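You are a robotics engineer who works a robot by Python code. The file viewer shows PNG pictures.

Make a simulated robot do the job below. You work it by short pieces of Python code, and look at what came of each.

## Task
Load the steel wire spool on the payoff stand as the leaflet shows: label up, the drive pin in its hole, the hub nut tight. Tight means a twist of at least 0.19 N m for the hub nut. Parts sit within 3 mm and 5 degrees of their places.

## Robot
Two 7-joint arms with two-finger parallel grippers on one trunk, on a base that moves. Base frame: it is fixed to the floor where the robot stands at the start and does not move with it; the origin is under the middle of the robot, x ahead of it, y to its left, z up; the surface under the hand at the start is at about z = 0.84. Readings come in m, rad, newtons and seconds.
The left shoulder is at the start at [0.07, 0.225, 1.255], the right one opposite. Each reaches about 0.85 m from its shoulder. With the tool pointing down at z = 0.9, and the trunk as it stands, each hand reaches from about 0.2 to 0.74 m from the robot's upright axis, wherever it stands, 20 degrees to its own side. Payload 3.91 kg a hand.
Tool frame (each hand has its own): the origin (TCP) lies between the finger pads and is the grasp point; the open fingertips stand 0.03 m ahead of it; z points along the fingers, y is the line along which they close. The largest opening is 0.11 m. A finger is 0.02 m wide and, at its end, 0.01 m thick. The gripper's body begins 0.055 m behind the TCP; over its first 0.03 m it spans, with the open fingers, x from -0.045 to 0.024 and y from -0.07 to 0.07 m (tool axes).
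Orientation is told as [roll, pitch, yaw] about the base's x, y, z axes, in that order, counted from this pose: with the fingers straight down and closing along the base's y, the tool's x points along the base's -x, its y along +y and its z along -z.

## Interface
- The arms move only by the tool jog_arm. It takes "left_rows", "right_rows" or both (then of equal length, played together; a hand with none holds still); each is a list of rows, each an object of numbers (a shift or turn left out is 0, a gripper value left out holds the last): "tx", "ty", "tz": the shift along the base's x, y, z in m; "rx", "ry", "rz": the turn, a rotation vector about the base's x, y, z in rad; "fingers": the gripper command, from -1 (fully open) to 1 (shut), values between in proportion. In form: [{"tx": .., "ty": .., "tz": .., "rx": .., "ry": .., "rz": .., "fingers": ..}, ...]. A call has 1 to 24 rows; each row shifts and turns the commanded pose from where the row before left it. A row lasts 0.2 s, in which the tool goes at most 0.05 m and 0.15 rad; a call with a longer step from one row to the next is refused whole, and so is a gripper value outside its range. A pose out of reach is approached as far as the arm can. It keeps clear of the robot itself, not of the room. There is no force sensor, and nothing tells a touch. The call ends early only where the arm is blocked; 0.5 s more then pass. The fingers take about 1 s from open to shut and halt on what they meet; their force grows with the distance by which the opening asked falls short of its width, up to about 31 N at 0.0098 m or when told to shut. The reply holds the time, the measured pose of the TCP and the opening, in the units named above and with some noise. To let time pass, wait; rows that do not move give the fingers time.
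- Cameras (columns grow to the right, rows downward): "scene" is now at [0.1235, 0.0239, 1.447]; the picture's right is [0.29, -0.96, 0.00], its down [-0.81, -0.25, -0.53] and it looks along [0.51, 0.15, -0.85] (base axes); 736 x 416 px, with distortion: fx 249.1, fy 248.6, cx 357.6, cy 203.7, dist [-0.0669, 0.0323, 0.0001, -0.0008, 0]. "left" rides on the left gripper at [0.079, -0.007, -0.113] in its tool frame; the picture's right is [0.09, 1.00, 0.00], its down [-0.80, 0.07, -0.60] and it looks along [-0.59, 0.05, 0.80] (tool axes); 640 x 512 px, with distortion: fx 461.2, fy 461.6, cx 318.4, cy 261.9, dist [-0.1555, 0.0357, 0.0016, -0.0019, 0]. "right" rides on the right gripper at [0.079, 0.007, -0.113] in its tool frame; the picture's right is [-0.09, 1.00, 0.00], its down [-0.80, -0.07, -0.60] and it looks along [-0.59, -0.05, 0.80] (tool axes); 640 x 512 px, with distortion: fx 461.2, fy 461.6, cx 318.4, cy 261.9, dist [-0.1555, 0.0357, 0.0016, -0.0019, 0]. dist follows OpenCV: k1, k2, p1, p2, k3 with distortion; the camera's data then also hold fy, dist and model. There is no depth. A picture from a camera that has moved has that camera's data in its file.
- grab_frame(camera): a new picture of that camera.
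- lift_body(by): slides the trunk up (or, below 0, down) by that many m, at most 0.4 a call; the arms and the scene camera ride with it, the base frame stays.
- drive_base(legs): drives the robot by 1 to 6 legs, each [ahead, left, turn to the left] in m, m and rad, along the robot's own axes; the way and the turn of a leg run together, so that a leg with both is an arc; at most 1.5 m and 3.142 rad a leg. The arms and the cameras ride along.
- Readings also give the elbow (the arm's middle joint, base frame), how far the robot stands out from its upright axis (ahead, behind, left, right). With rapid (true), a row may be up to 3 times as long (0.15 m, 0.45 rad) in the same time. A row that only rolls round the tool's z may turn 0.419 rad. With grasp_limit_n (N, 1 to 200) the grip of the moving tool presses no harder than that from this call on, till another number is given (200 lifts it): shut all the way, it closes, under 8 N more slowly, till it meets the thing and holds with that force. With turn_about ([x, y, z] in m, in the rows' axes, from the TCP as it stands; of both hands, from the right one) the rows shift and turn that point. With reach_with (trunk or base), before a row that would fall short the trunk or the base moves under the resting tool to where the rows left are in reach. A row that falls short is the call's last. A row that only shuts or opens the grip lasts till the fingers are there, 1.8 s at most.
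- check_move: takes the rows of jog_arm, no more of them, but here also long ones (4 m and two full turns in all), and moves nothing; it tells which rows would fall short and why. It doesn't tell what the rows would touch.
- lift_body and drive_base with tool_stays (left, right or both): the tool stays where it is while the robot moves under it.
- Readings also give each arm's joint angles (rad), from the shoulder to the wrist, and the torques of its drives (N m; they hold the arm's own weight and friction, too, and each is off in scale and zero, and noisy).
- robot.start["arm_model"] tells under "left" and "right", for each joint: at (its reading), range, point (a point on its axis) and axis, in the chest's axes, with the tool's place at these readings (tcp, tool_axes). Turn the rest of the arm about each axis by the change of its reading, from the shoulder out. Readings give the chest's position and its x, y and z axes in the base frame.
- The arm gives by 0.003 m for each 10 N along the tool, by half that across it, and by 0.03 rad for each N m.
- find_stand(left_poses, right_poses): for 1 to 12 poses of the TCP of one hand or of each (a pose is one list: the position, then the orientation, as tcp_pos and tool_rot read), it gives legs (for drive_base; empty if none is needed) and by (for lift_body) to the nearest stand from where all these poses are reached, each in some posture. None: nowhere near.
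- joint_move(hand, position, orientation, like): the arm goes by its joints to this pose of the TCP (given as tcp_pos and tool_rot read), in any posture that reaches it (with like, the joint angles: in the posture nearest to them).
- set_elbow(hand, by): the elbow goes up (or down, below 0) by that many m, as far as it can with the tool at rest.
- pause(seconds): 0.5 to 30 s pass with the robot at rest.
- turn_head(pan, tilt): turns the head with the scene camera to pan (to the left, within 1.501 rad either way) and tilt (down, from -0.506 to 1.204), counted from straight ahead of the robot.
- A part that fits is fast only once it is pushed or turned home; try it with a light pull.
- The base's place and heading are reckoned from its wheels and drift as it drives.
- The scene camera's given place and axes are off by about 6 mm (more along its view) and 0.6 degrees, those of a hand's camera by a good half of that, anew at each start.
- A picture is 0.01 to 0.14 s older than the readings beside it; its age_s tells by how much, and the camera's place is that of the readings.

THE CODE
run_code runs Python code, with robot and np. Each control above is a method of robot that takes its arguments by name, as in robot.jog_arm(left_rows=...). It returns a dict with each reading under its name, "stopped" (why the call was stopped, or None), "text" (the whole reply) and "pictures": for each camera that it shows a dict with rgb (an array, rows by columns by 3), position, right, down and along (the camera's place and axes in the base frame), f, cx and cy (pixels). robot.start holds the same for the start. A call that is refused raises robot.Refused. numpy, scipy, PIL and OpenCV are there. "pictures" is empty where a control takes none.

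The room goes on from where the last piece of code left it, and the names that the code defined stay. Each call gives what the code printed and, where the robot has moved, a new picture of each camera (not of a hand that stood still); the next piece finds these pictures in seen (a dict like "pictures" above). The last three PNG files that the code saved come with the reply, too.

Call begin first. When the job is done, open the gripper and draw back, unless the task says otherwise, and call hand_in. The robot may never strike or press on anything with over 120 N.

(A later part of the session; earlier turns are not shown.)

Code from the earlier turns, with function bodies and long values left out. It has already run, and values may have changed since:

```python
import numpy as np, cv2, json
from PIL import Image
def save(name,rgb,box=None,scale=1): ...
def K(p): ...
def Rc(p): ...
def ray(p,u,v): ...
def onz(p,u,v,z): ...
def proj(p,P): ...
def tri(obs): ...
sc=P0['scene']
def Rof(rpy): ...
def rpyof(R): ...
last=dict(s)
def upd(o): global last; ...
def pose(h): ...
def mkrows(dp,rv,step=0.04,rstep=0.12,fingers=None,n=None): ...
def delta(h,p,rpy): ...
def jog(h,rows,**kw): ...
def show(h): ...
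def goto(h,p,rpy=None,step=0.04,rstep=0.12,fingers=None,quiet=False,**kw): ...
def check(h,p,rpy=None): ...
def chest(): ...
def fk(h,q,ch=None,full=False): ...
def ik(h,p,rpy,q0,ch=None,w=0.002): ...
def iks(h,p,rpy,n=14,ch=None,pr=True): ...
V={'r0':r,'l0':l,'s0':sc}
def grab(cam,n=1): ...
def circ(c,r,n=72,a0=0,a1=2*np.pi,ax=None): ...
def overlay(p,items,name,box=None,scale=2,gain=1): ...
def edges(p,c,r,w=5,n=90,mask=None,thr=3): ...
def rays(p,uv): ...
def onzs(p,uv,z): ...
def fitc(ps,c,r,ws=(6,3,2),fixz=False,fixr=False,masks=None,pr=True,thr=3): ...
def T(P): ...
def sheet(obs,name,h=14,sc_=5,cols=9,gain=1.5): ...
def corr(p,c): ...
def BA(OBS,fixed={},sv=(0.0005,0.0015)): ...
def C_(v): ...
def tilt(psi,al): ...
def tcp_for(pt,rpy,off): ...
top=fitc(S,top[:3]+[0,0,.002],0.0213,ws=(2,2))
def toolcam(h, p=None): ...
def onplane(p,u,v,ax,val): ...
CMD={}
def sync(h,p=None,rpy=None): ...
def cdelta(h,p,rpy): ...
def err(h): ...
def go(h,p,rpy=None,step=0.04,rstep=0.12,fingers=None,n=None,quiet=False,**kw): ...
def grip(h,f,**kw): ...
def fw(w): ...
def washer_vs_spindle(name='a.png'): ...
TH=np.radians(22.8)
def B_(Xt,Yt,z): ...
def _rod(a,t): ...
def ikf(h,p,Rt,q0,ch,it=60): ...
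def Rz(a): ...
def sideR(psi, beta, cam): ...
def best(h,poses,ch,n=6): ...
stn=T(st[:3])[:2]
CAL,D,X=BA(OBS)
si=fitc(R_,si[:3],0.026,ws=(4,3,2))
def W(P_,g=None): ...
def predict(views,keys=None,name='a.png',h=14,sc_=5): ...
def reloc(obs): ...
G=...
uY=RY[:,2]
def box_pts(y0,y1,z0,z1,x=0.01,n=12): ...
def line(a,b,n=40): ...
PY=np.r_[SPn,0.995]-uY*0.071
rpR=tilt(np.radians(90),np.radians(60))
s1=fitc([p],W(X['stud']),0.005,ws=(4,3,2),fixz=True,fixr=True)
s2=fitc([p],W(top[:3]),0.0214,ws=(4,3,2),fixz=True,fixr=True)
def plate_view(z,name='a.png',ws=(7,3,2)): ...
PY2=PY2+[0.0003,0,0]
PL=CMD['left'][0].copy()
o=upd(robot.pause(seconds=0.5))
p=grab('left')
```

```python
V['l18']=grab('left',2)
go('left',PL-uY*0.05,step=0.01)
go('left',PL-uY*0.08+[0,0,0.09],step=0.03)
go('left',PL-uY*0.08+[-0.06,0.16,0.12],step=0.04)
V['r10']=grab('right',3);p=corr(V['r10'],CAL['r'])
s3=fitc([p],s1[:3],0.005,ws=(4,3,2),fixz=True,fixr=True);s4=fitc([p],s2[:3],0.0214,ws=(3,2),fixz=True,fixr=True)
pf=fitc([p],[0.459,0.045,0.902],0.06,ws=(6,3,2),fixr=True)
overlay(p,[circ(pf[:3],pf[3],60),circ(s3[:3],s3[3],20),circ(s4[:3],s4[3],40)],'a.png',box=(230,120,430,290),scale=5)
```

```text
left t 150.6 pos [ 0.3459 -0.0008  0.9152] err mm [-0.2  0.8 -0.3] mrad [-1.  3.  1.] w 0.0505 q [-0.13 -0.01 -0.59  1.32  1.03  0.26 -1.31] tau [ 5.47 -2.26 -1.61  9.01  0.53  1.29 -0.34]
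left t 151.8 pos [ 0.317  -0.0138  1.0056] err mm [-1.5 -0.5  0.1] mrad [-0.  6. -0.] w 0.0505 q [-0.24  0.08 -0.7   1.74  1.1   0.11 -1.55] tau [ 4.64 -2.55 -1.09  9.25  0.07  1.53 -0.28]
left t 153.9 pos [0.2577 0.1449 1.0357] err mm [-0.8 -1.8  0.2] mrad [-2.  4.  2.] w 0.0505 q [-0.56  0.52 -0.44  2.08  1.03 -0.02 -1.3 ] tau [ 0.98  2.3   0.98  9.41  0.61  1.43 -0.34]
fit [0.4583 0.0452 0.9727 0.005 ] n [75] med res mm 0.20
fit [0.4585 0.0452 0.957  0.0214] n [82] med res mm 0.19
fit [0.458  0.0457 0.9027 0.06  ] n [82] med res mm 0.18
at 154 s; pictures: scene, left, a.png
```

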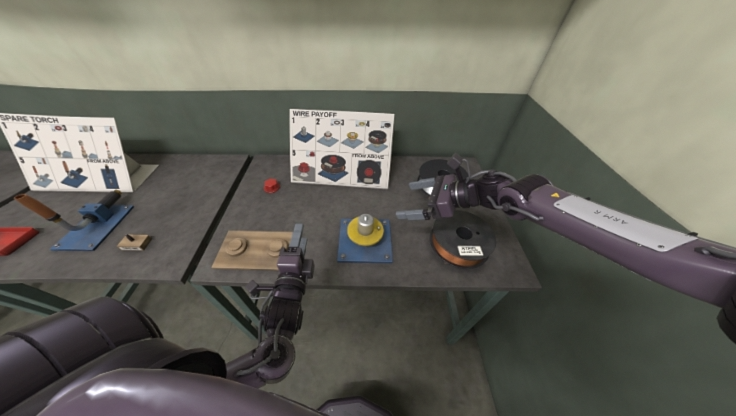

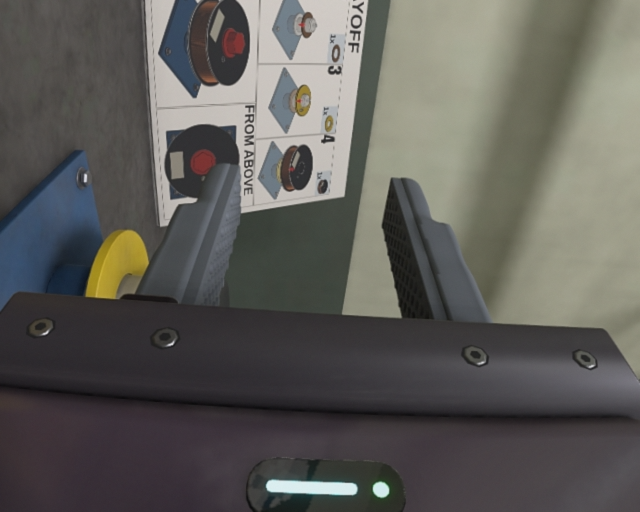

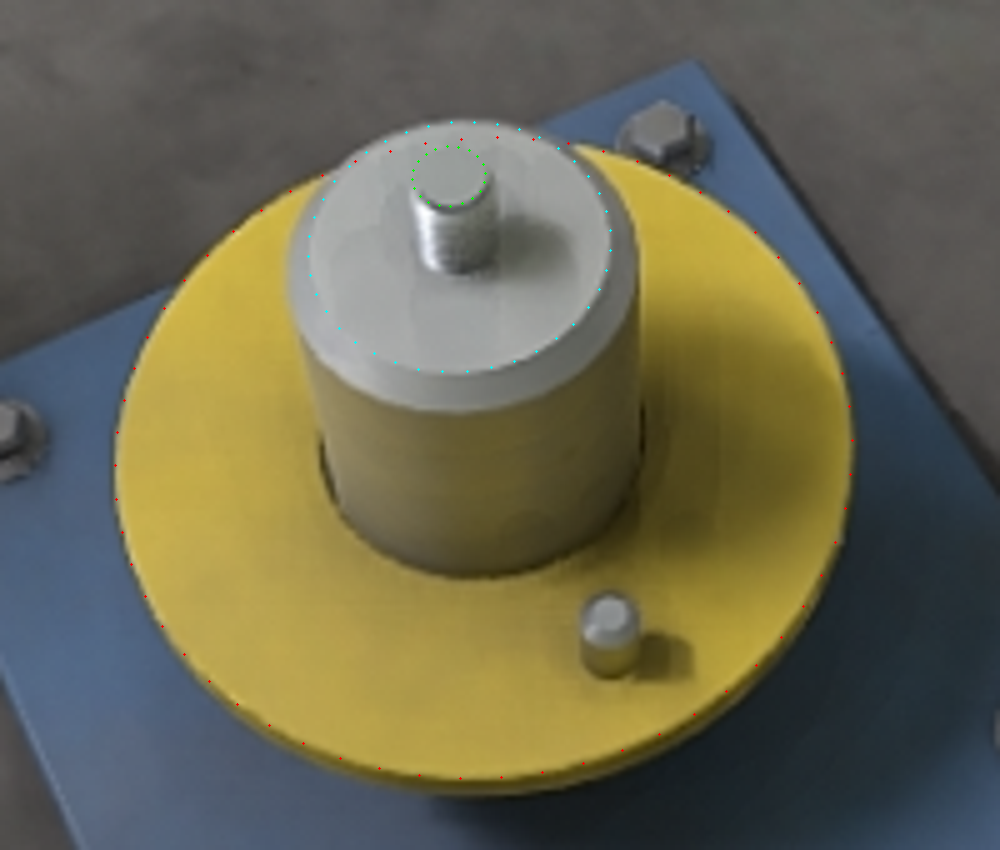

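```python
pin=onz(p,351.8,241.4,pf[2]+0.0128);d=pin[:2]-pf[:2];print('pin',pin,'r',np.linalg.norm(d),'ang(table)',np.degrees(np.arctan2(d[1],d[0])-TH-G[3]))
d=pin[:2]-s4[:2];print('from spindle',np.linalg.norm(d),np.degrees(np.arctan2(d[1],d[0])-TH-G[3]))
print('alu',T(onz(sc,474,125,0.915)),'steel by same camera',T(onz(sc,513.5,204,0.915)),'steel',T(si[:3]),'nut',T([0.5503,0.5111,0.866]))
spl=T(si[:3])[:2];be=np.radians(20)
for (Xb,Yb,ph,dl) in [(-0.03,-0.1,-25,-28),(-0.05,-0.12,-22.3,-28),(-0.08,-0.10,-22.3,-28),(-0.03,-0.12,-30,-30),(-0.03,-0.15,-22.3,-28)]:
  for zc in [1.22,1.3]:
    ch=(np.array([Xb,Yb,zc]),Rz(np.radians(ph)))
    for h,sg,cam in [('left',1,1),('right',-1,-1)]:
            a=np.radians(dl)+sg*np.pi/2;u=np.array([np.cos(a),np.sin(a)]);R_=sideR(a+np.pi,be,cam)
            poses=[(np.r_[c+u*r_,z],R_) for c,r_,z in [(spl,0.13,0.896),(spl,0.1,1.025),(stn,0.1,1.025),(stn,0.13,0.936)]]
            m,qs,pp=best(h,poses,ch,n=1)
            print((Xb,Yb,ph,dl,zc),h,'m %.2f'%m,'elbow',np.round(pp[0][3],2),'wrist',np.round(pp[0][4],2),np.round(qs[0],2),np.round(qs[-1],2))
```

```text
pin [0.4764 0.0063 0.9155] r 0.0435079444423367 ang(table) -87.95703180240045
from spindle 0.042820690739486154 -88.36603813496741
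alu [ 0.7179 -0.4674  0.915 ] steel by same camera [ 0.4142 -0.4621  0.915 ] steel [ 0.4186 -0.459   0.9158] nut [0.7054 0.2579 0.866 ]
(-0.03, -0.1, -25, -28, 1.22) left m 0.53 elbow [0.41 0.09 1.12] wrist [ 0.54 -0.14  1.01] [ 1.19  0.53 -1.65  1.15 -0.4   0.82 -0.74] [ 1.26  1.24 -1.67  1.39 -0.93  1.18 -1.31]
(-0.03, -0.1, -25, -28, 1.22) right m 0.55 elbow [ 0.   -0.62  1.16] wrist [ 0.24 -0.72  1.02] [ 1.25  0.94 -1.76  1.06 -0.52  1.21 -0.97] [ 0.91  0.83 -1.36  1.85 -0.44  0.3  -0.7 ]
(-0.03, -0.1, -25, -28, 1.3) left m 0.63 elbow [0.39 0.05 1.17] wrist [ 0.54 -0.14  1.02] [ 1.08  0.38 -1.72  0.87 -0.32  0.93 -0.81] [ 1.12  1.09 -1.71  1.19 -0.82  1.22 -1.39]
(-0.03, -0.1, -25, -28, 1.3) right m 0.68 elbow [ 0.03 -0.6   1.19] wrist [ 0.23 -0.71  1.02] [ 1.1   0.77 -1.83  0.79 -0.24  1.31 -0.87] [ 0.78  0.73 -1.37  1.66 -0.41  0.36 -0.87]
(-0.05, -0.12, -22.3, -28, 1.22) left m 0.48 elbow [0.38 0.07 1.13] wrist [ 0.54 -0.14  1.02] [ 1.22  0.46 -1.69  1.03 -0.42  0.91 -0.76] [ 1.43  1.11 -1.89  1.24 -0.93  1.3  -1.36]
(-0.05, -0.12, -22.3, -28, 1.22) right m 0.57 elbow [-0.01 -0.64  1.15] wrist [ 0.23 -0.72  1.02] [ 1.21  0.99 -1.7   1.12 -0.5   1.15 -0.93] [ 0.91  0.8  -1.36  1.83 -0.41  0.26 -0.67]
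(-0.05, -0.12, -22.3, -28, 1.3) left m 0.57 elbow [0.36 0.03 1.17] wrist [ 0.53 -0.15  1.02] [ 1.11  0.3  -1.77  0.72 -0.32  1.04 -0.81] [ 1.23  0.96 -1.89  1.02 -0.82  1.35 -1.42]
(-0.05, -0.12, -22.3, -28, 1.3) right m 0.70 elbow [ 0.02 -0.62  1.19] wrist [ 0.23 -0.71  1.02] [ 1.07  0.82 -1.78  0.87 -0.25  1.24 -0.86] [ 0.78  0.71 -1.37  1.64 -0.38  0.32 -0.85]
(-0.08, -0.1, -22.3, -28, 1.22) left m 0.51 elbow [0.35 0.04 1.13] wrist [ 0.53 -0.15  1.01] [ 1.25  0.31 -1.74  0.78 -0.39  1.04 -0.73] [ 1.45  0.99 -1.94  1.09 -0.87  1.37 -1.3 ]
(-0.08, -0.1, -22.3, -28, 1.22) right m 0.70 elbow [-0.   -0.61  1.15] wrist [ 0.23 -0.71  1.02] [ 1.26  0.85 -1.79  0.91 -0.43  1.26 -0.87] [ 0.96  0.76 -1.36  1.71 -0.44  0.34 -0.67]
(-0.08, -0.1, -22.3, -28, 1.3) left m 0.26 elbow [ 0.31 -0.02  1.15] wrist [ 0.51 -0.15  1.  ] [ 1.08  0.06 -1.91  0.3  -0.04  1.25 -0.55] [ 1.26  0.84 -1.95  0.87 -0.73  1.43 -1.33]
(-0.08, -0.1, -22.3, -28, 1.3) right m 0.54 elbow [ 0.03 -0.57  1.18] wrist [ 0.23 -0.7   1.01] [ 1.07  0.66 -1.83  0.57 -0.11  1.38 -0.72] [ 0.85  0.67 -1.4   1.52 -0.39  0.4  -0.83]
(-0.03, -0.12, -30, -30, 1.22) left m 0.39 elbow [0.42 0.08 1.13] wrist [ 0.55 -0.14  1.01] [ 1.17  0.7  -1.63  1.24 -0.41  0.84 -0.76] [ 1.33  1.35 -1.78  1.37 -1.01  1.25 -1.45]
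(-0.03, -0.12, -30, -30, 1.22) right m 0.59 elbow [-0.02 -0.63  1.15] wrist [ 0.22 -0.72  1.02] [ 1.24  0.86 -1.72  1.11 -0.51  1.12 -0.92] [ 0.92  0.68 -1.39  1.82 -0.45  0.22 -0.69]
(-0.03, -0.12, -30, -30, 1.3) left m 0.55 elbow [0.41 0.05 1.17] wrist [ 0.55 -0.15  1.02] [ 1.07  0.56 -1.7   0.99 -0.31  0.93 -0.83] [ 1.1   1.2  -1.74  1.17 -0.89  1.29 -1.52]
(-0.03, -0.12, -30, -30, 1.3) right m 0.72 elbow [ 0.01 -0.61  1.19] wrist [ 0.22 -0.71  1.02] [ 1.11  0.69 -1.81  0.85 -0.32  1.21 -0.9 ] [ 0.78  0.6  -1.39  1.63 -0.43  0.28 -0.88]
(-0.03, -0.15, -22.3, -28, 1.22) left m 0.41 elbow [0.4  0.08 1.13] wrist [ 0.54 -0.14  1.02] [ 1.2   0.6  -1.66  1.21 -0.44  0.85 -0.78] [ 1.46  1.19 -1.94  1.3  -0.99  1.31 -1.44]
(-0.03, -0.15, -22.3, -28, 1.22) right m 0.50 elbow [-0.02 -0.68  1.15] wrist [ 0.23 -0.73  1.02] [ 1.14  1.08 -1.63  1.31 -0.49  1.04 -0.91] [ 0.86  0.79 -1.36  1.91 -0.4   0.16 -0.68]
(-0.03, -0.15, -22.3, -28, 1.3) left m 0.50 elbow [0.39 0.04 1.17] wrist [ 0.54 -0.15  1.02] [ 1.09  0.45 -1.73  0.95 -0.36  0.95 -0.86] [ 1.23  1.04 -1.9   1.08 -0.9   1.35 -1.53]
(-0.03, -0.15, -22.3, -28, 1.3) right m 0.63 elbow [ 0.01 -0.66  1.2 ] wrist [ 0.23 -0.72  1.02] [ 1.03  0.92 -1.71  1.08 -0.32  1.11 -0.92] [ 0.73  0.71 -1.37  1.72 -0.35  0.23 -0.86]
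at 154 s; pictures: none, as the robot has not moved
```

```python
PIN_T=np.radians(-88.0)
go('right',[0.32,-0.25,1.19],rpR)
go('left',[0.25,0.17,1.13],tilt(np.radians(-30),np.radians(70)))
o=upd(robot.drive_base(legs=[[0.172,0.060,-0.046]]))
o=upd(robot.lift_body(by=-0.07))
o=upd(robot.pause(seconds=2));print(o['robot x, y, heading'],o['chest position'],o['stands out'],T(o['chest position']));sync('left');sync('right');show('left');show('right')
o=upd(robot.turn_head(pan=0.0,tilt=0.95))
```

```text
right t 156.3 pos [ 0.3188 -0.2507  1.192 ] err mm [-1.2 -0.7  2. ] mrad [ 7. -0. -1.] w 0.1099 q [ 1.9   1.08 -2.07  1.94 -0.36  0.66 -1.92] tau [12.44 -1.53 12.42  0.24  1.37  0.17  0.04]
left t 160.2 pos [0.2498 0.1696 1.1299] err mm [-0.2 -0.4 -0.1] mrad [-1.  3. -3.] w 0.0505 q [-0.52  2.3  -0.87  2.24  1.18  0.06 -1.64] tau [ 7.8   7.72  0.36 -0.34  2.06  0.27 -0.27]
[0.0147, -0.1118, -0.039] [0.0178, -0.1127, 1.2805] [0.545, 0.265, 0.534, 0.556] [-0.0273 -0.1108  1.2805]
left t 165.9 pos [0.4361 0.2079 1.0604] rot [0.012 1.221 2.579] w 0.0505 
  q [-0.522  2.3   -0.862  2.234  1.176  0.063 -1.641] 
  tau [ 7.19  7.17  0.57 -0.16  1.96  0.17 -0.3 ] elbow [0.2059, 0.3377, 1.4381]
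right t 165.9 pos [ 0.4841 -0.2131  1.1223] rot [ 0.001  1.049 -1.616] w 0.1099 
  q [ 1.922  1.075 -2.079  1.948 -0.358  0.658 -1.904] 
  tau [11.94 -2.44 12.18  0.1   1.43  0.23  0.02] elbow [0.215, -0.6015, 1.3244]
at 167 s; pictures: scene, right, left
```

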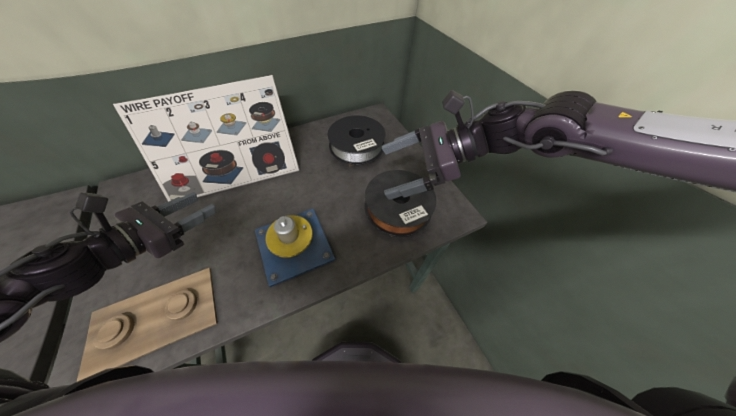

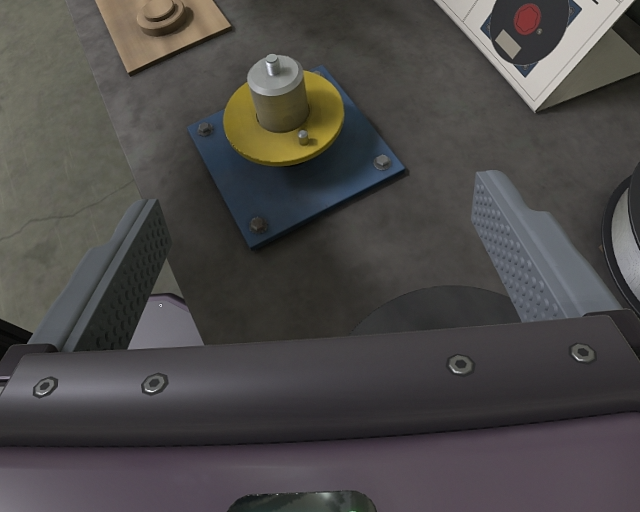

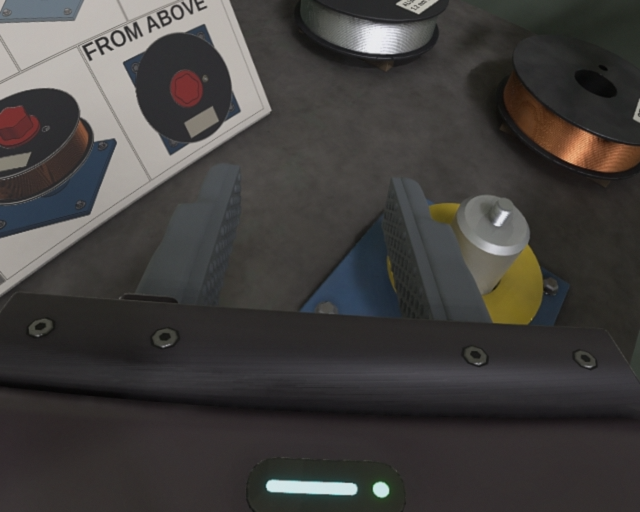

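```python
V['r11']=grab('right',2)
go('right',[0.475,-0.035,1.06],tilt(np.radians(100),np.radians(40)));V['r12']=grab('right',3);save('b.png',V['r12']['rgb'],(130,0,530,330),2.5)
go('right',[0.55,-0.29,1.08],tilt(np.radians(70),np.radians(35)));V['r13']=grab('right',3)
X.pop('pin',None)
N=predict(['r11','r12'])
```

```text
right t 169.3 pos [ 0.4764 -0.0311  1.0611] err mm [1.4 3.9 1.1] mrad [-1.  3.  1.] w 0.1099 q [ 1.87  0.35 -2.02  1.69 -0.5   0.48 -1.78] tau [15.17  1.09 12.   -1.56  1.2   0.01  0.01]
right t 171.9 pos [ 0.5522 -0.2933  1.0804] err mm [ 2.2 -3.3  0.4] mrad [ 1. -2. -4.] w 0.1099 q [ 2.06  0.92 -2.16  1.78 -0.71  0.46 -1.82] tau [14.11 -2.37 12.01 -1.78  0.98  0.14 -0.02]
{'stud': [('r11', 273, 57), ('r12', 310, 115)], 'bBR': [('r11', 384, 159), ('r12', 442, 233)], 'bFL': [('r11', 205, 126), ('r12', 208, 115)], 'bFR': [('r11', 258, 221), ('r12', 258, 290)], 'bBL': [('r11', 318, 73), ('r12', 382, 59)], 'cFL': [('r11', 187, 127), ('r12', 184, 106)], 'cFR': [('r11', 251, 247)], 'cBL': [('r11', 324, 65), ('r12', 394, 40)], 'wBR': [('r11', 233, 26)], 'wFR': [('r11', 129, 72)]}
at 172 s; pictures: scene, right, b.png, a.png
```

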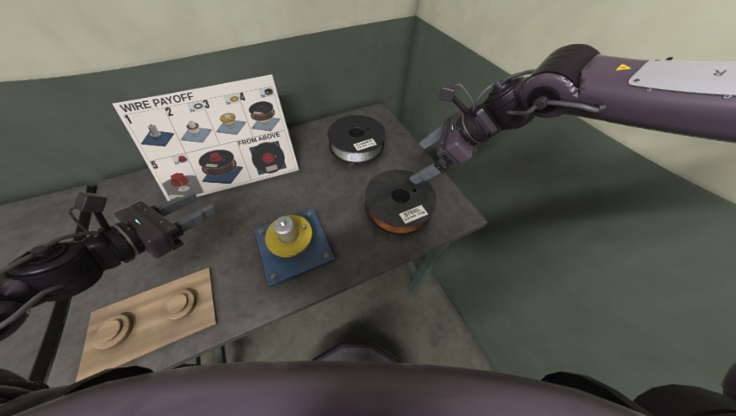

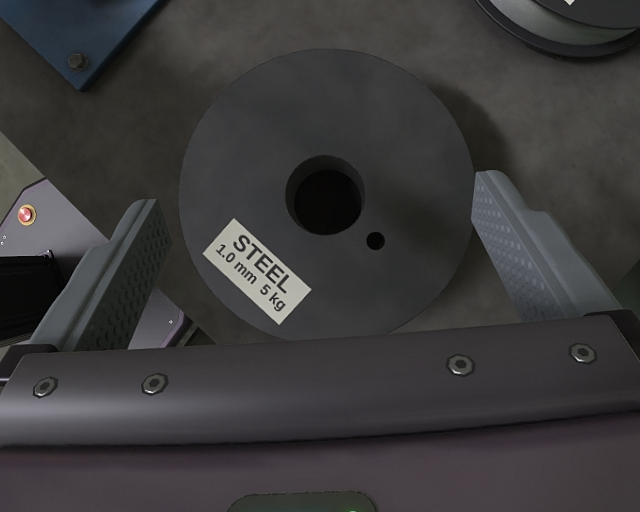

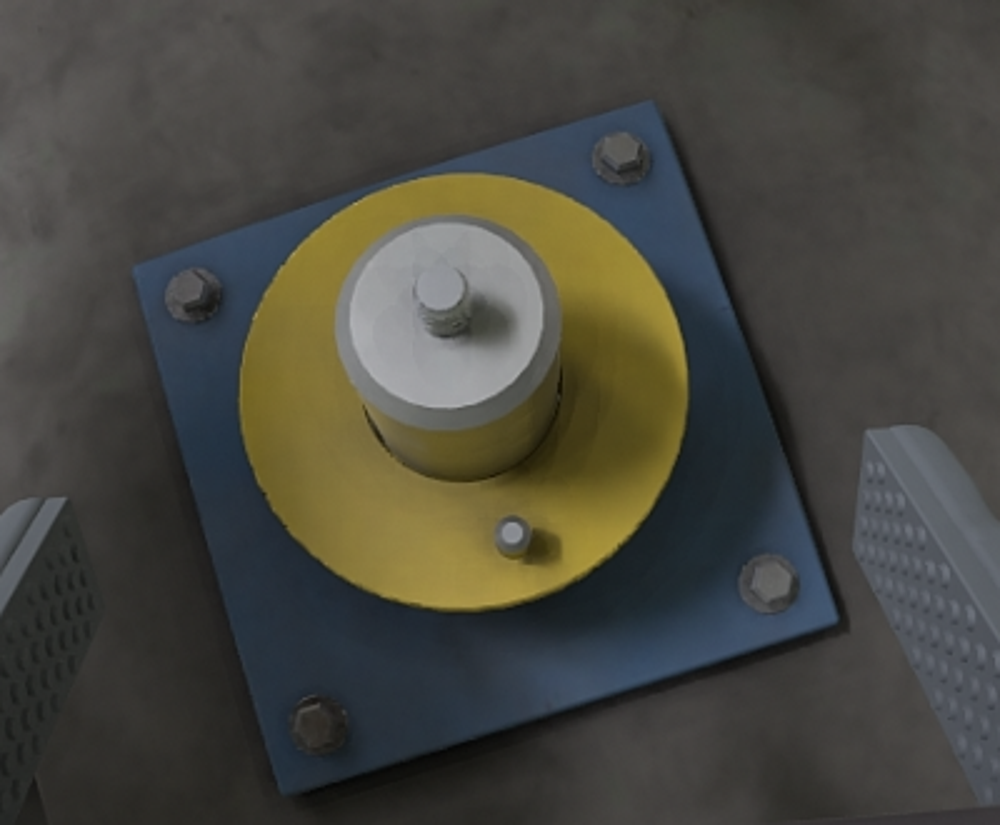

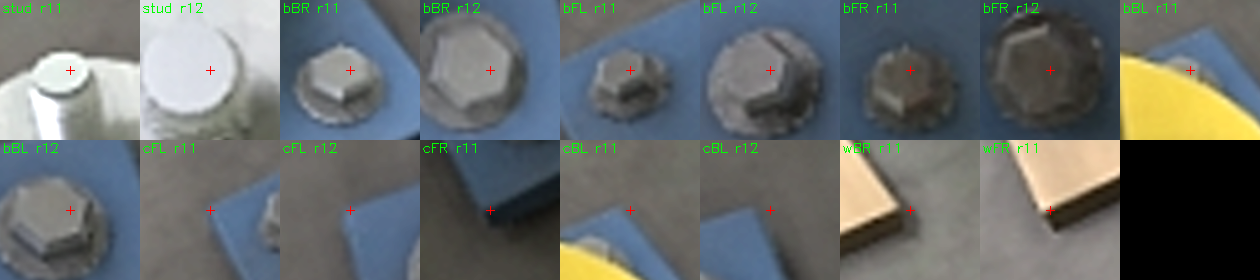

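```python
offs={'stud':[(-1.6,.6),(-4.4,-.6)],'bBR':[(-2,.6),(-4.4,-.4)],'bFL':[(-1.2,.4),(-2,.6)],'bFR':[(-.6,1),(-2.4,-.6)],'bBL':[None,(-3.6,.6)],'cFL':[(.4,1.6),(-1.2,1.2)],'cFR':[None],'cBL':[(-2,-.4),(-3.2,-.6)],'wBR':[(-2,0)],'wFR':[(.8,.6)]}
obs=[(k,v,u+o_[0],w+o_[1]) for k in N for (v,u,w),o_ in zip(N[k],offs[k]) if o_]
G=reloc(obs)
p=corr(V['r12'],CAL['r'])
s3=fitc([p],W(X['stud']),0.005,ws=(3,2),fixz=True,fixr=True);s4=fitc([p],W(top[:3]),0.0214,ws=(3,2),fixz=True,fixr=True)
pf=fitc([p],np.r_[s4[:2],0.9015+G[2]],0.06,ws=(4,3,2),fixr=True)
pin=onz(p,130+512/2.5-0.3,532/2.5-0.3,pf[2]+0.0128);d=pin[:2]-pf[:2];print('pin',pin,np.linalg.norm(d),np.degrees(np.arctan2(d[1],d[0])),'table',np.degrees(TH+G[3]))
p=corr(V['r13'],CAL['r']);print('spool predicted',W(si[:3]))
so2=fitc([p],W(si[:3]),0.1,ws=(6,3,2),fixr=True,masks=[lambda u,v,a:v<325]);si2=fitc([p],so2[:3],0.0263,ws=(3,2),fixz=True)
sh2=fitc([p],onz(p,375.5,241,so2[2]),0.006,ws=(3,2),fixz=True);d=sh2[:2]-si2[:2];print('hole',np.linalg.norm(d),np.degrees(np.arctan2(d[1],d[0])))
```

```text
G [-0.0007  0.0029 -0.0001  0.0036] res [-0.7  1.2  0.9  0.7 -0.5  0.2  1.6 -0.5 -0.4  0.  -0.2 -0.8 -1.2 -0.1  0.5 -0.3  1.1 -0.6 -1.5 -1.  -0.2 -0.7 -0.1  1.2  0.6  0.8  0.3  1.2 -2.3
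  0.1]
fit [0.457  0.0464 0.9711 0.005 ] n [78] med res mm 0.15
fit [0.4569 0.0463 0.9555 0.0214] n [90] med res mm 0.02
fit [0.4565 0.046  0.9022 0.06  ] n [90] med res mm 0.13
pin [0.4744 0.0056 0.915 ] 0.044193373701367465 -66.10045945158691 table 23.00508047138281
spool predicted [ 0.5641 -0.2576  0.9156]
fit [ 0.5639 -0.2565  0.9162  0.1   ] n [70] med res mm 0.20
fit [ 0.5633 -0.2566  0.9162  0.0266] n [88] med res mm 0.13
fit [ 0.5812 -0.298   0.9162  0.006 ] n [90] med res mm 0.11
hole 0.045158154963139886 -66.75581065258127
at 172 s; pictures: none, as the robot has not moved
```

```python
SPL=np.array([0.5637,-0.2567]);ZB=0.8608;SPN=np.array([0.457,0.0463])
be=np.radians(20);aL=np.radians(85)
U={'left':np.array([np.cos(aL),np.sin(aL),0]),'right':-np.array([np.cos(aL),np.sin(aL),0])}
RS={'left':sideR(aL+np.pi,be,1),'right':sideR(aL,be,-1)}
def clampP(h,c,zb,dr=0,dz=0): return np.r_[c,zb+0.0347+dz]+U[h]*(0.1002+dr)
for h in U:
    q=[1.1,0.6,-1.7,1.0,-0.3,1.0,-0.8]
    for P_ in [clampP(h,SPL,ZB,0.028,0.13),clampP(h,SPL,ZB,0.028),clampP(h,SPL,ZB),clampP(h,SPL,0.99),clampP(h,SPN,0.99),clampP(h,SPN,0.902),clampP(h,SPN,0.902,0.03)]:
        q,e,m,pts=ikf(h,P_,RS[h],q,chest());print(h,P_,np.round(q,2),'%.4f %.2f'%(e,m),'elbowT',np.round(T(pts[3]),2),'wristT',np.round(T(pts[4]),2))
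    check(h,clampP(h,SPL,ZB,0.028,0.15),rpyof(RS[h]))
```

```text
left [ 0.5749 -0.129   1.0255] [ 1.24  0.66 -1.51  1.35 -0.55  0.75 -0.71] 0.0000 0.91 elbowT [0.41 0.11 1.2 ] wristT [ 0.55 -0.13  1.14]
left [ 0.5749 -0.129   0.8955] [ 1.05  0.47 -1.54  0.98 -0.54  0.84 -0.96] 0.0000 0.87 elbowT [0.4  0.07 1.14] wristT [ 0.55 -0.14  1.02]
left [ 0.5724 -0.1569  0.8955] [ 1.03  0.41 -1.48  0.96 -0.6   0.79 -1.  ] 0.0000 0.81 elbowT [0.39 0.05 1.13] wristT [ 0.54 -0.16  1.02]
left [ 0.5724 -0.1569  1.0247] [ 1.13  0.58 -1.32  1.31 -0.73  0.65 -0.82] 0.0000 0.74 elbowT [0.41 0.09 1.17] wristT [ 0.54 -0.15  1.14]
left [0.4657 0.1461 1.0247] [ 1.19  1.32 -1.5   1.55 -0.93  1.11 -1.21] 0.0000 0.54 elbowT [0.33 0.28 1.25] wristT [0.55 0.13 1.16]
left [0.4657 0.1461 0.9367] [ 1.07  1.18 -1.59  1.36 -0.82  1.13 -1.32] 0.0000 0.65 elbowT [0.35 0.26 1.22] wristT [0.56 0.13 1.07]
left [0.4683 0.176  0.9367] [ 1.15  1.16 -1.69  1.25 -0.89  1.22 -1.42] 0.0000 0.57 elbowT [0.35 0.25 1.22] wristT [0.57 0.14 1.08]
every row is in reach
right [ 0.5525 -0.3844  1.0255] [ 1.32  1.06 -1.62  1.26 -0.72  1.11 -0.97] 0.0000 0.75 elbowT [-0.02 -0.64  1.24] wristT [ 0.24 -0.72  1.15]
right [ 0.5525 -0.3844  0.8955] [ 1.1   0.81 -1.66  0.89 -0.64  1.21 -1.16] 0.0000 0.80 elbowT [ 0.03 -0.61  1.18] wristT [ 0.25 -0.72  1.03]
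right [ 0.555  -0.3565  0.8955] [ 1.06  0.8  -1.58  0.94 -0.69  1.12 -1.17] 0.0000 0.78 elbowT [ 0.03 -0.61  1.17] wristT [ 0.26 -0.7   1.03]
right [ 0.555  -0.3565  1.0247] [ 1.2   1.02 -1.43  1.29 -0.83  1.01 -1.02] 0.0000 0.64 elbowT [-0.02 -0.64  1.22] wristT [ 0.25 -0.7   1.15]
right [ 0.4483 -0.0535  1.0247] [ 0.87  0.72 -1.23  1.88 -0.55  0.18 -0.66] 0.0000 0.63 elbowT [ 0.03 -0.59  1.13] wristT [ 0.27 -0.44  1.12]
right [ 0.4483 -0.0535  0.9367] [ 0.77  0.65 -1.32  1.69 -0.46  0.25 -0.85] 0.0000 0.82 elbowT [ 0.03 -0.57  1.1 ] wristT [ 0.27 -0.43  1.04]
right [ 0.4457 -0.0834  0.9367] [ 0.76  0.73 -1.31  1.73 -0.46  0.29 -0.86] 0.0000 0.79 elbowT [ 0.01 -0.58  1.11] wristT [ 0.25 -0.46  1.04]
every row is in reach
at 172 s; pictures: scene
```

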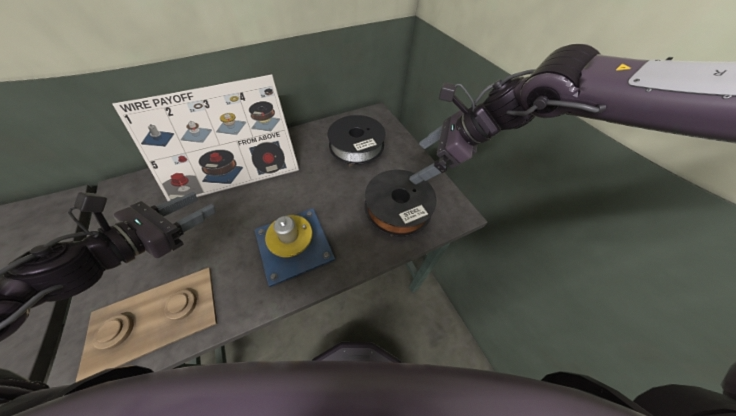

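```python
Pm=np.array([0.45,0.12,1.14]);rpm=tilt(np.radians(-65),np.radians(65))
q,e,m,pts=ikf('left',Pm,Rof(rpm),[1.3,1.1,-1.6,1.9,-0.3,0.3,-2],chest());print(q,e,m)
o=upd(robot.joint_move(hand='left',position=[float(x) for x in Pm],orientation=[float(x) for x in rpm],like=[float(x) for x in q]));sync('left',Pm,rpm);show('left')
go('right',clampP('right',SPL,ZB,0.0,0.15),rpyof(RS['right']),fingers=fw(0.073))
print(T(last['right_elbow']),T(fk('right',last['right_joint angles'],None,True)[2][4]),last['stands out'])
o=upd(robot.turn_head(pan=-0.6,tilt=0.8))
```

```text
[ 1.3045  1.8141 -1.4245  2.2058 -0.4267  0.6158 -1.9276] 6.863747281711848e-08 0.307519138296092
left t 175.9 pos [0.4502 0.1201 1.1402] rot [0.002 1.139 2.008] w 0.0505 
  q [ 1.208  1.824 -1.351  2.217 -0.386  0.614 -1.916] 
  tau [ 4.67  2.83  6.05 -0.28  1.58  0.56 -0.32] elbow [0.0515, 0.4055, 1.3075]
right t 179.1 pos [ 0.5542 -0.3582  1.0442] err mm [-0.8 -1.7 -1.3] mrad [ 2. -0.  3.] w 0.073 q [ 1.4   1.08 -1.72  1.37 -0.55  1.07 -0.79] tau [14.46  0.9  11.73  0.89  1.01  0.52 -0.04]
[-0.0289 -0.6407  1.2521] [ 0.2373 -0.6981  1.166 ] [0.649, 0.265, 0.586, 0.545]
at 180 s; pictures: scene, right, left
```

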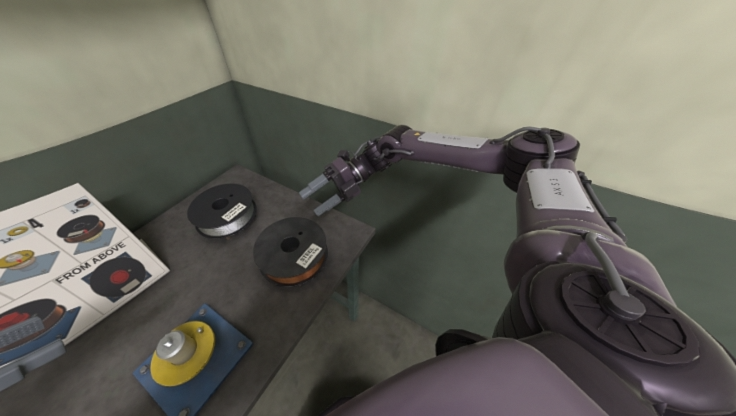

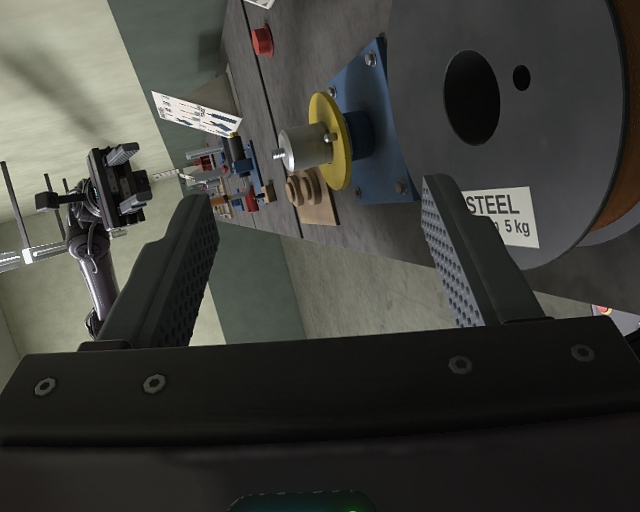

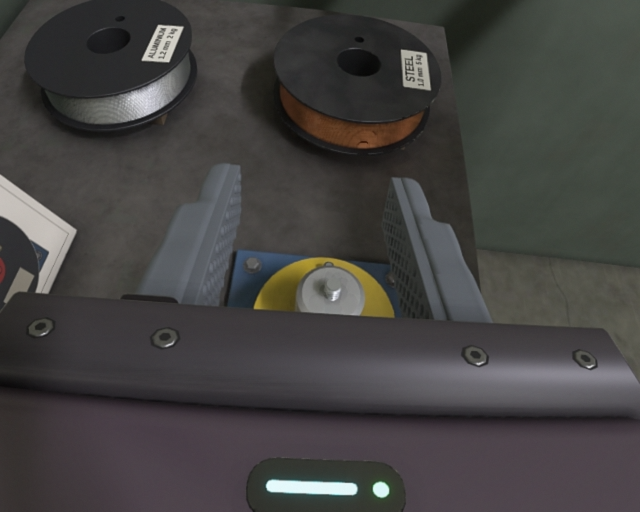

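```python
go('left',clampP('left',SPL,ZB,0.03,0.20),rpyof(RS['left']),fingers=fw(0.073))
o=upd(robot.turn_head(pan=-0.15,tilt=0.95))
def go2(PL_,PR_,RL=None,RR=None,step=0.01,rstep=0.05,fl=None,fr=None,n=None,quiet=False,**kw):
    a=cdelta('left',PL_,None if RL is None else rpyof(RL));b=cdelta('right',PR_,None if RR is None else rpyof(RR))
    if n is None: n=max(len(mkrows(a[0],a[1],step,rstep)),len(mkrows(b[0],b[1],step,rstep)))
    L=mkrows(a[0],a[1],fingers=fl,n=n);R_=mkrows(b[0],b[1],fingers=fr,n=n)
    for i in range(0,n,24):
        o=upd(robot.jog_arm(left_rows=L[i:i+24],right_rows=R_[i:i+24],**kw))
        if o['stopped']: print(o['text']);raise RuntimeError('stopped')
    CMD['left']=a[2];CMD['right']=b[2]
    if not quiet: rep2()
    return o
def rep2():
    for h in ['left','right']:
        e=err(h);print(h,'t',last['t'],'pos',pose(h)[0],'err mm',np.round(e[0]*1000,1),'mrad',np.round(e[1]*1000),'w',last[h+'_width'],'q',np.round(last[h+'_joint angles'],2),'tau',np.array(last[h+'_joint torques']))
go2(clampP('left',SPL,ZB,0.026,0.10),clampP('right',SPL,ZB,0.025,0.10),step=0.02)
go2(clampP('left',SPL,ZB,0.026,0.03),clampP('right',SPL,ZB,0.025,0.03),step=0.012)
print(T(last['right_elbow']),T(fk('right',last['right_joint angles'],None,True)[2][4]),last['stands out'])
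```

```text
left t 183.4 pos [ 0.5734 -0.131   1.0966] err mm [-1.6 -4.   1.1] mrad [-2.  2.  4.] w 0.0735 q [ 1.2   0.68 -1.24  1.43 -0.8   0.66 -0.73] tau [19.06  0.47  6.92  2.48  1.3   0.99 -0.35]
left t 187.0 pos [ 0.5755 -0.131   0.9952] err mm [ 0.8 -0.  -0.3] mrad [-0.  2.  2.] w 0.0735 q [ 1.1   0.6  -1.35  1.26 -0.71  0.7  -0.9 ] tau [18.6   1.    6.44  3.58  1.09  1.   -0.31]
right t 187.0 pos [ 0.5541 -0.3834  0.9939] err mm [ 1.3 -2.  -1.6] mrad [ 2. -1.  5.] w 0.073 q [ 1.32  1.03 -1.77  1.23 -0.49  1.14 -0.88] tau [13.52  2.71 11.62  0.98  0.98  0.59  0.01]
left t 189.2 pos [ 0.5734 -0.1314  0.9253] err mm [-1.3 -0.4 -0.2] mrad [-0.  2.  2.] w 0.0735 q [ 1.04  0.51 -1.43  1.07 -0.65  0.77 -1.  ] tau [18.85  0.49  5.5   3.26  0.83  1.21 -0.34]
right t 189.2 pos [ 0.5528 -0.3804  0.9224] err mm [ 0.   1.  -3.1] mrad [ 2. -1.  5.] w 0.073 q [ 1.18  0.91 -1.78  1.05 -0.39  1.18 -0.92] tau [14.73  3.72  9.91  0.73  0.85  0.65 -0.02]
[ 0.0087 -0.6215  1.2072] [ 0.2341 -0.7124  1.0507] [0.67, 0.265, 0.423, 0.519]
at 189 s; pictures: scene, right, left
```

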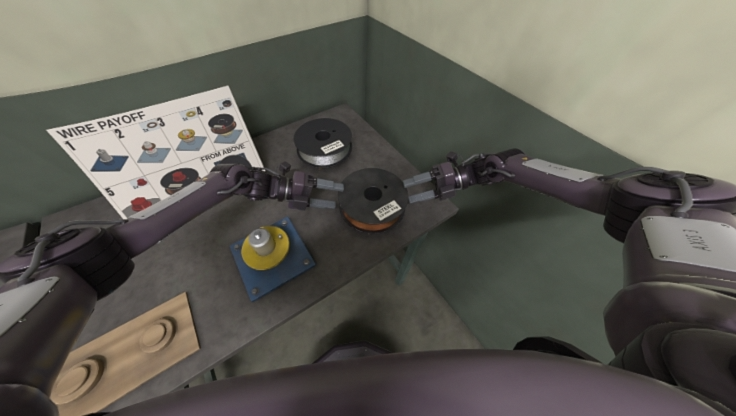

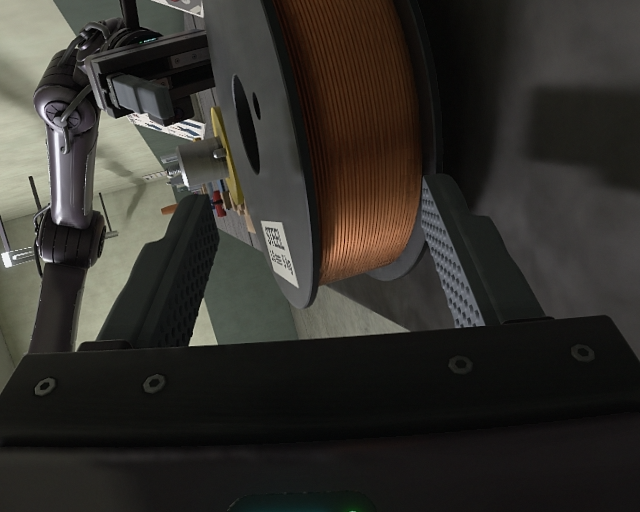

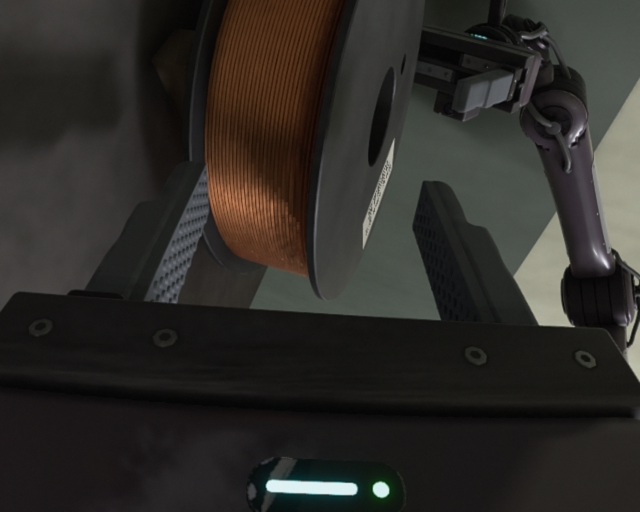

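```python
def spool_items(c,zb,ang=np.radians(-66.7)):
    hole=[c[0]+0.045*np.cos(ang),c[1]+0.045*np.sin(ang),zb+0.055]
    return [circ([*c,zb+0.055],0.1,150),circ([*c,zb],0.1,150),circ([*c,zb+0.055],0.0263,40),circ(hole,0.006,12)]
def both_overlay(c,zb,name='a.png',gain=2.2,extra=[]):
    pl=corr(grab('left',2),CAL['l']);pr=corr(grab('right',2),CAL['r'])
    ims=[overlay(p,spool_items(c,zb)+extra,None,box=(130,0,510,340),scale=2.2,gain=gain) for p in (pl,pr)]
    Image.fromarray(np.hstack(ims)).save(name);return pl,pr
pl,pr=both_overlay(SPL,ZB)
```

```text
at 189 s; pictures: a.png
```

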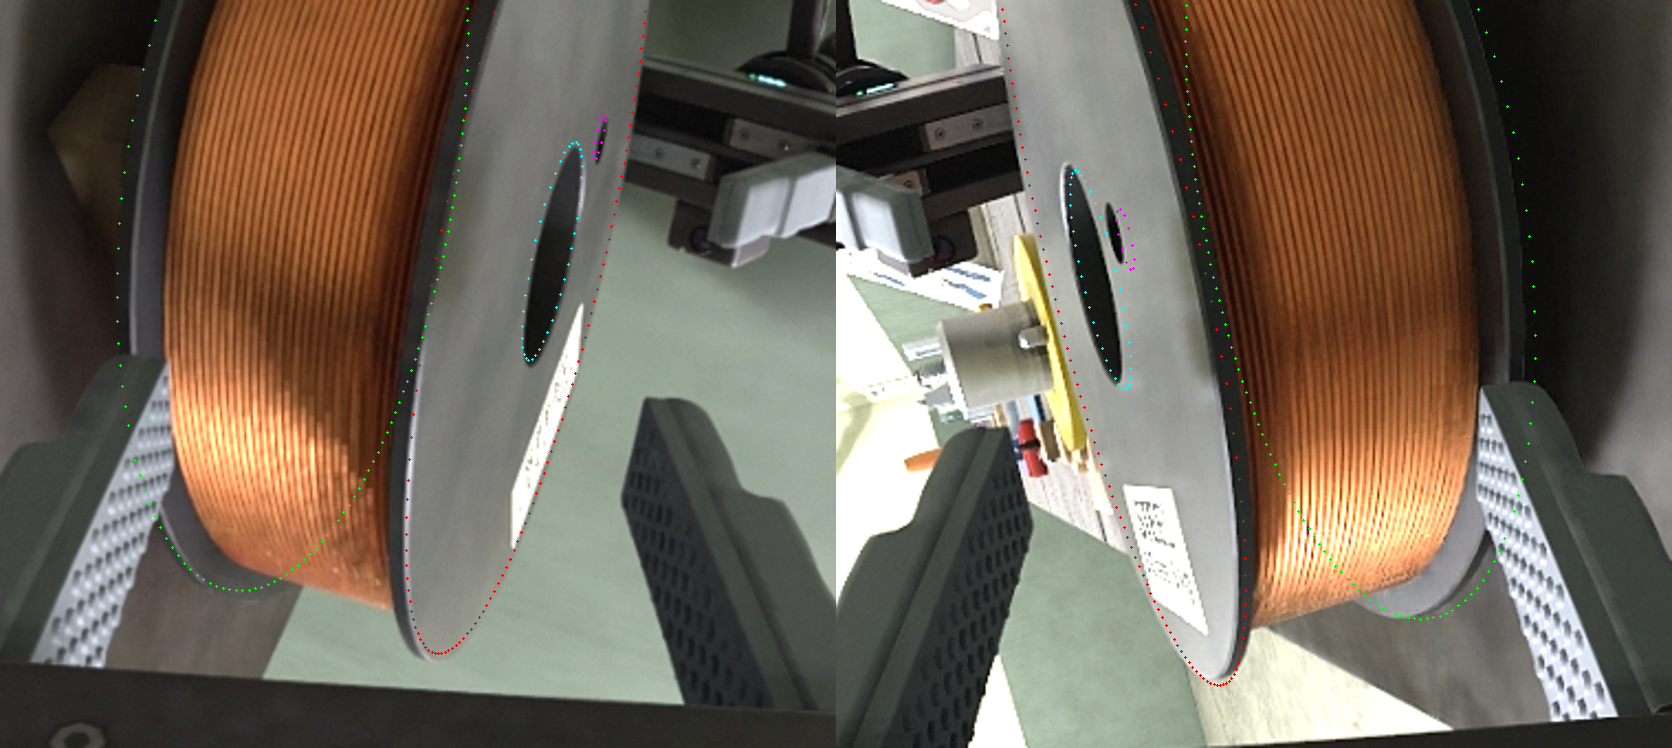

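```python
OFF={'left':np.array([0.0008,0,0]),'right':np.array([0,0,0.004])}
def cp(h,c,zb,dr=0,dz=0): return clampP(h,c,zb,dr,dz)+OFF[h]
go2(cp('left',SPL,ZB,0.026,0.010),cp('right',SPL,ZB,0.025,0.010),step=0.006)
pl,pr=both_overlay(SPL,ZB)
for p in (pl,pr):
    fitc([p],[*SPL,ZB+0.055],0.0263,ws=(6,3,2),fixr=True)
```

```text
left t 190.4 pos [ 0.5744 -0.1327  0.904 ] err mm [-1.1 -1.7 -1.5] mrad [0. 4. 2.] w 0.0735 q [ 1.03  0.47 -1.46  1.   -0.63  0.8  -1.03] tau [18.32  0.88  5.54  3.53  0.94  1.03 -0.32]
right t 190.4 pos [ 0.5543 -0.3832  0.9071] err mm [ 1.5 -1.8 -2.4] mrad [ 2. -0.  5.] w 0.073 q [ 1.15  0.87 -1.78  0.99 -0.37  1.21 -0.93] tau [14.24  4.08  9.55  0.85  0.88  0.61 -0.03]
fit [ 0.6459 -0.0483  0.9381  0.0263] n [2] med res mm 0.00
fit [ 0.5604 -0.2489  0.9169  0.0263] n [85] med res mm 1.24
at 190 s; pictures: scene, right, left, a.png
```

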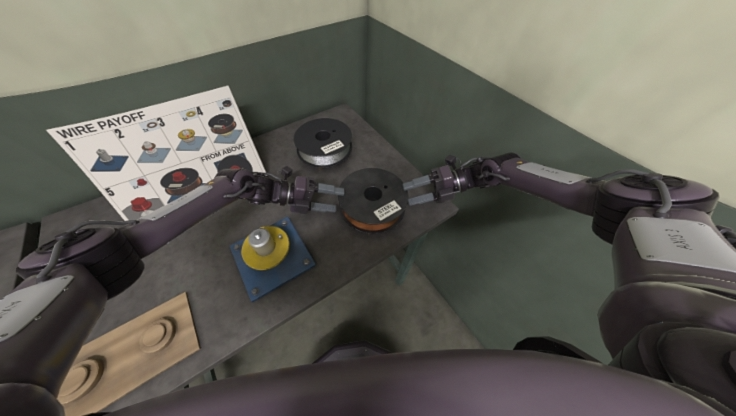

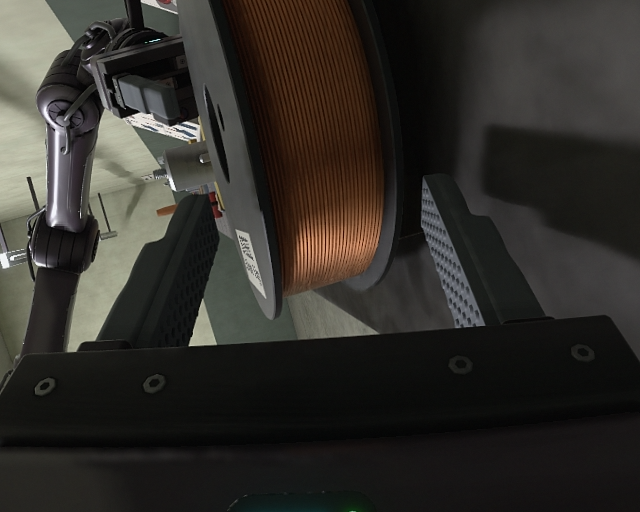

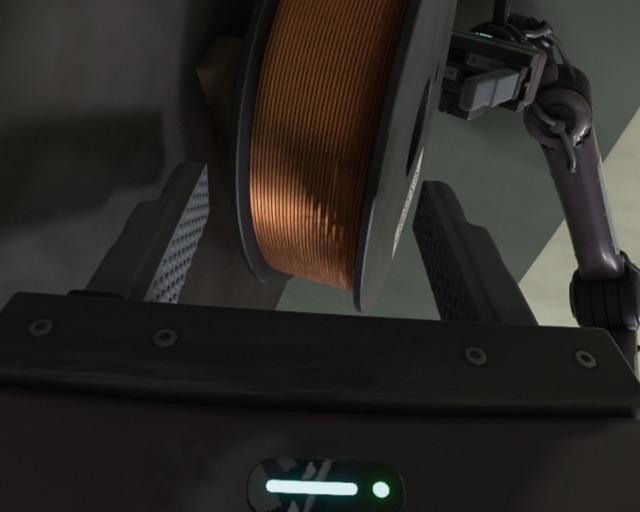

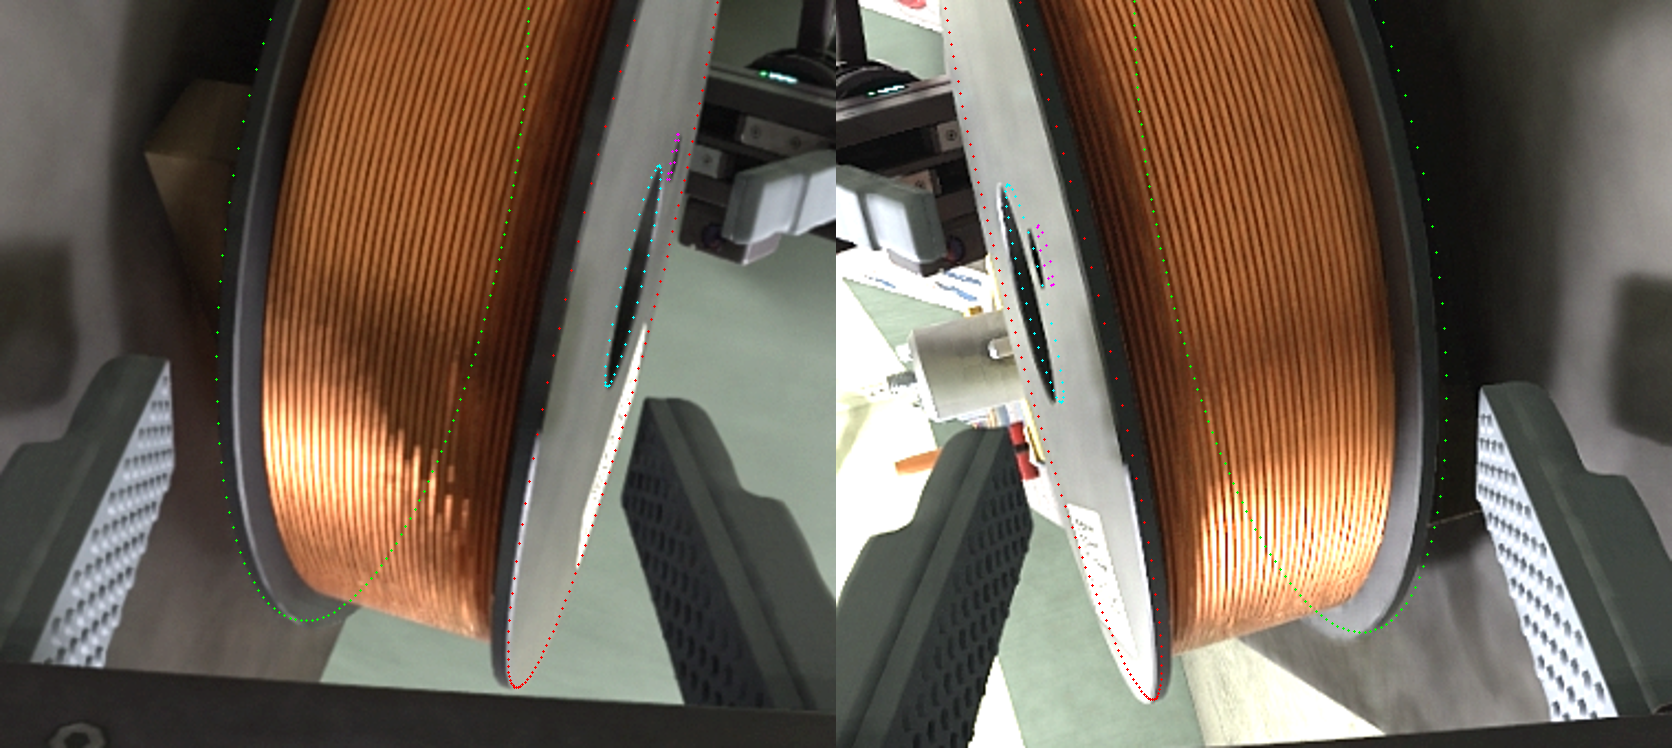

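```python
OFF={'left':np.array([0.0008,0,0.001]),'right':np.array([-0.0005,0,0.0037])}
go2(cp('left',SPL,ZB,0.026,0.0022),cp('right',SPL,ZB,0.025,0.0022),step=0.003)
pl=corr(grab('left',4),CAL['l']);pr=corr(grab('right',4),CAL['r'])
Rt=Rz(TH+G[3])
def batt(x0,x1):
    c=[(x0,-.06),(x1,-.06),(x1,.06),(x0,.06),(x0,-.06)]
    return np.vstack([line(np.r_[SPL,0]+Rt@[*c[i],0.84],np.r_[SPL,0]+Rt@[*c[i+1],0.84],14) for i in range(4)])
ims=[]
for p in (pl,pr):
    q=dict(p);q['rgb']=(255*(p['rgb']/255.)**0.45).astype(np.uint8)
    ims.append(overlay(q,[batt(-.07,-.04),batt(.04,.07)],None,box=(130,0,510,340),scale=2.2,gain=1.5))
Image.fromarray(np.hstack(ims)).save('a.png')
```

```text
left t 191.3 pos [ 0.5753 -0.1313  0.8985] err mm [-0.2 -0.3 -0.2] mrad [-0.  2.  2.] w 0.0735 q [ 1.02  0.45 -1.47  0.97 -0.63  0.82 -1.04] tau [18.81  0.27  5.02  2.97  0.89  1.22 -0.32]
right t 191.3 pos [ 0.554  -0.3837  0.8995] err mm [ 1.7 -2.3 -1.9] mrad [ 2. -1.  3.] w 0.073 q [ 1.13  0.85 -1.78  0.96 -0.36  1.22 -0.94] tau [14.33  3.41  9.06  0.43  0.84  0.78 -0.01]
at 191 s; pictures: scene, right, left, a.png
```

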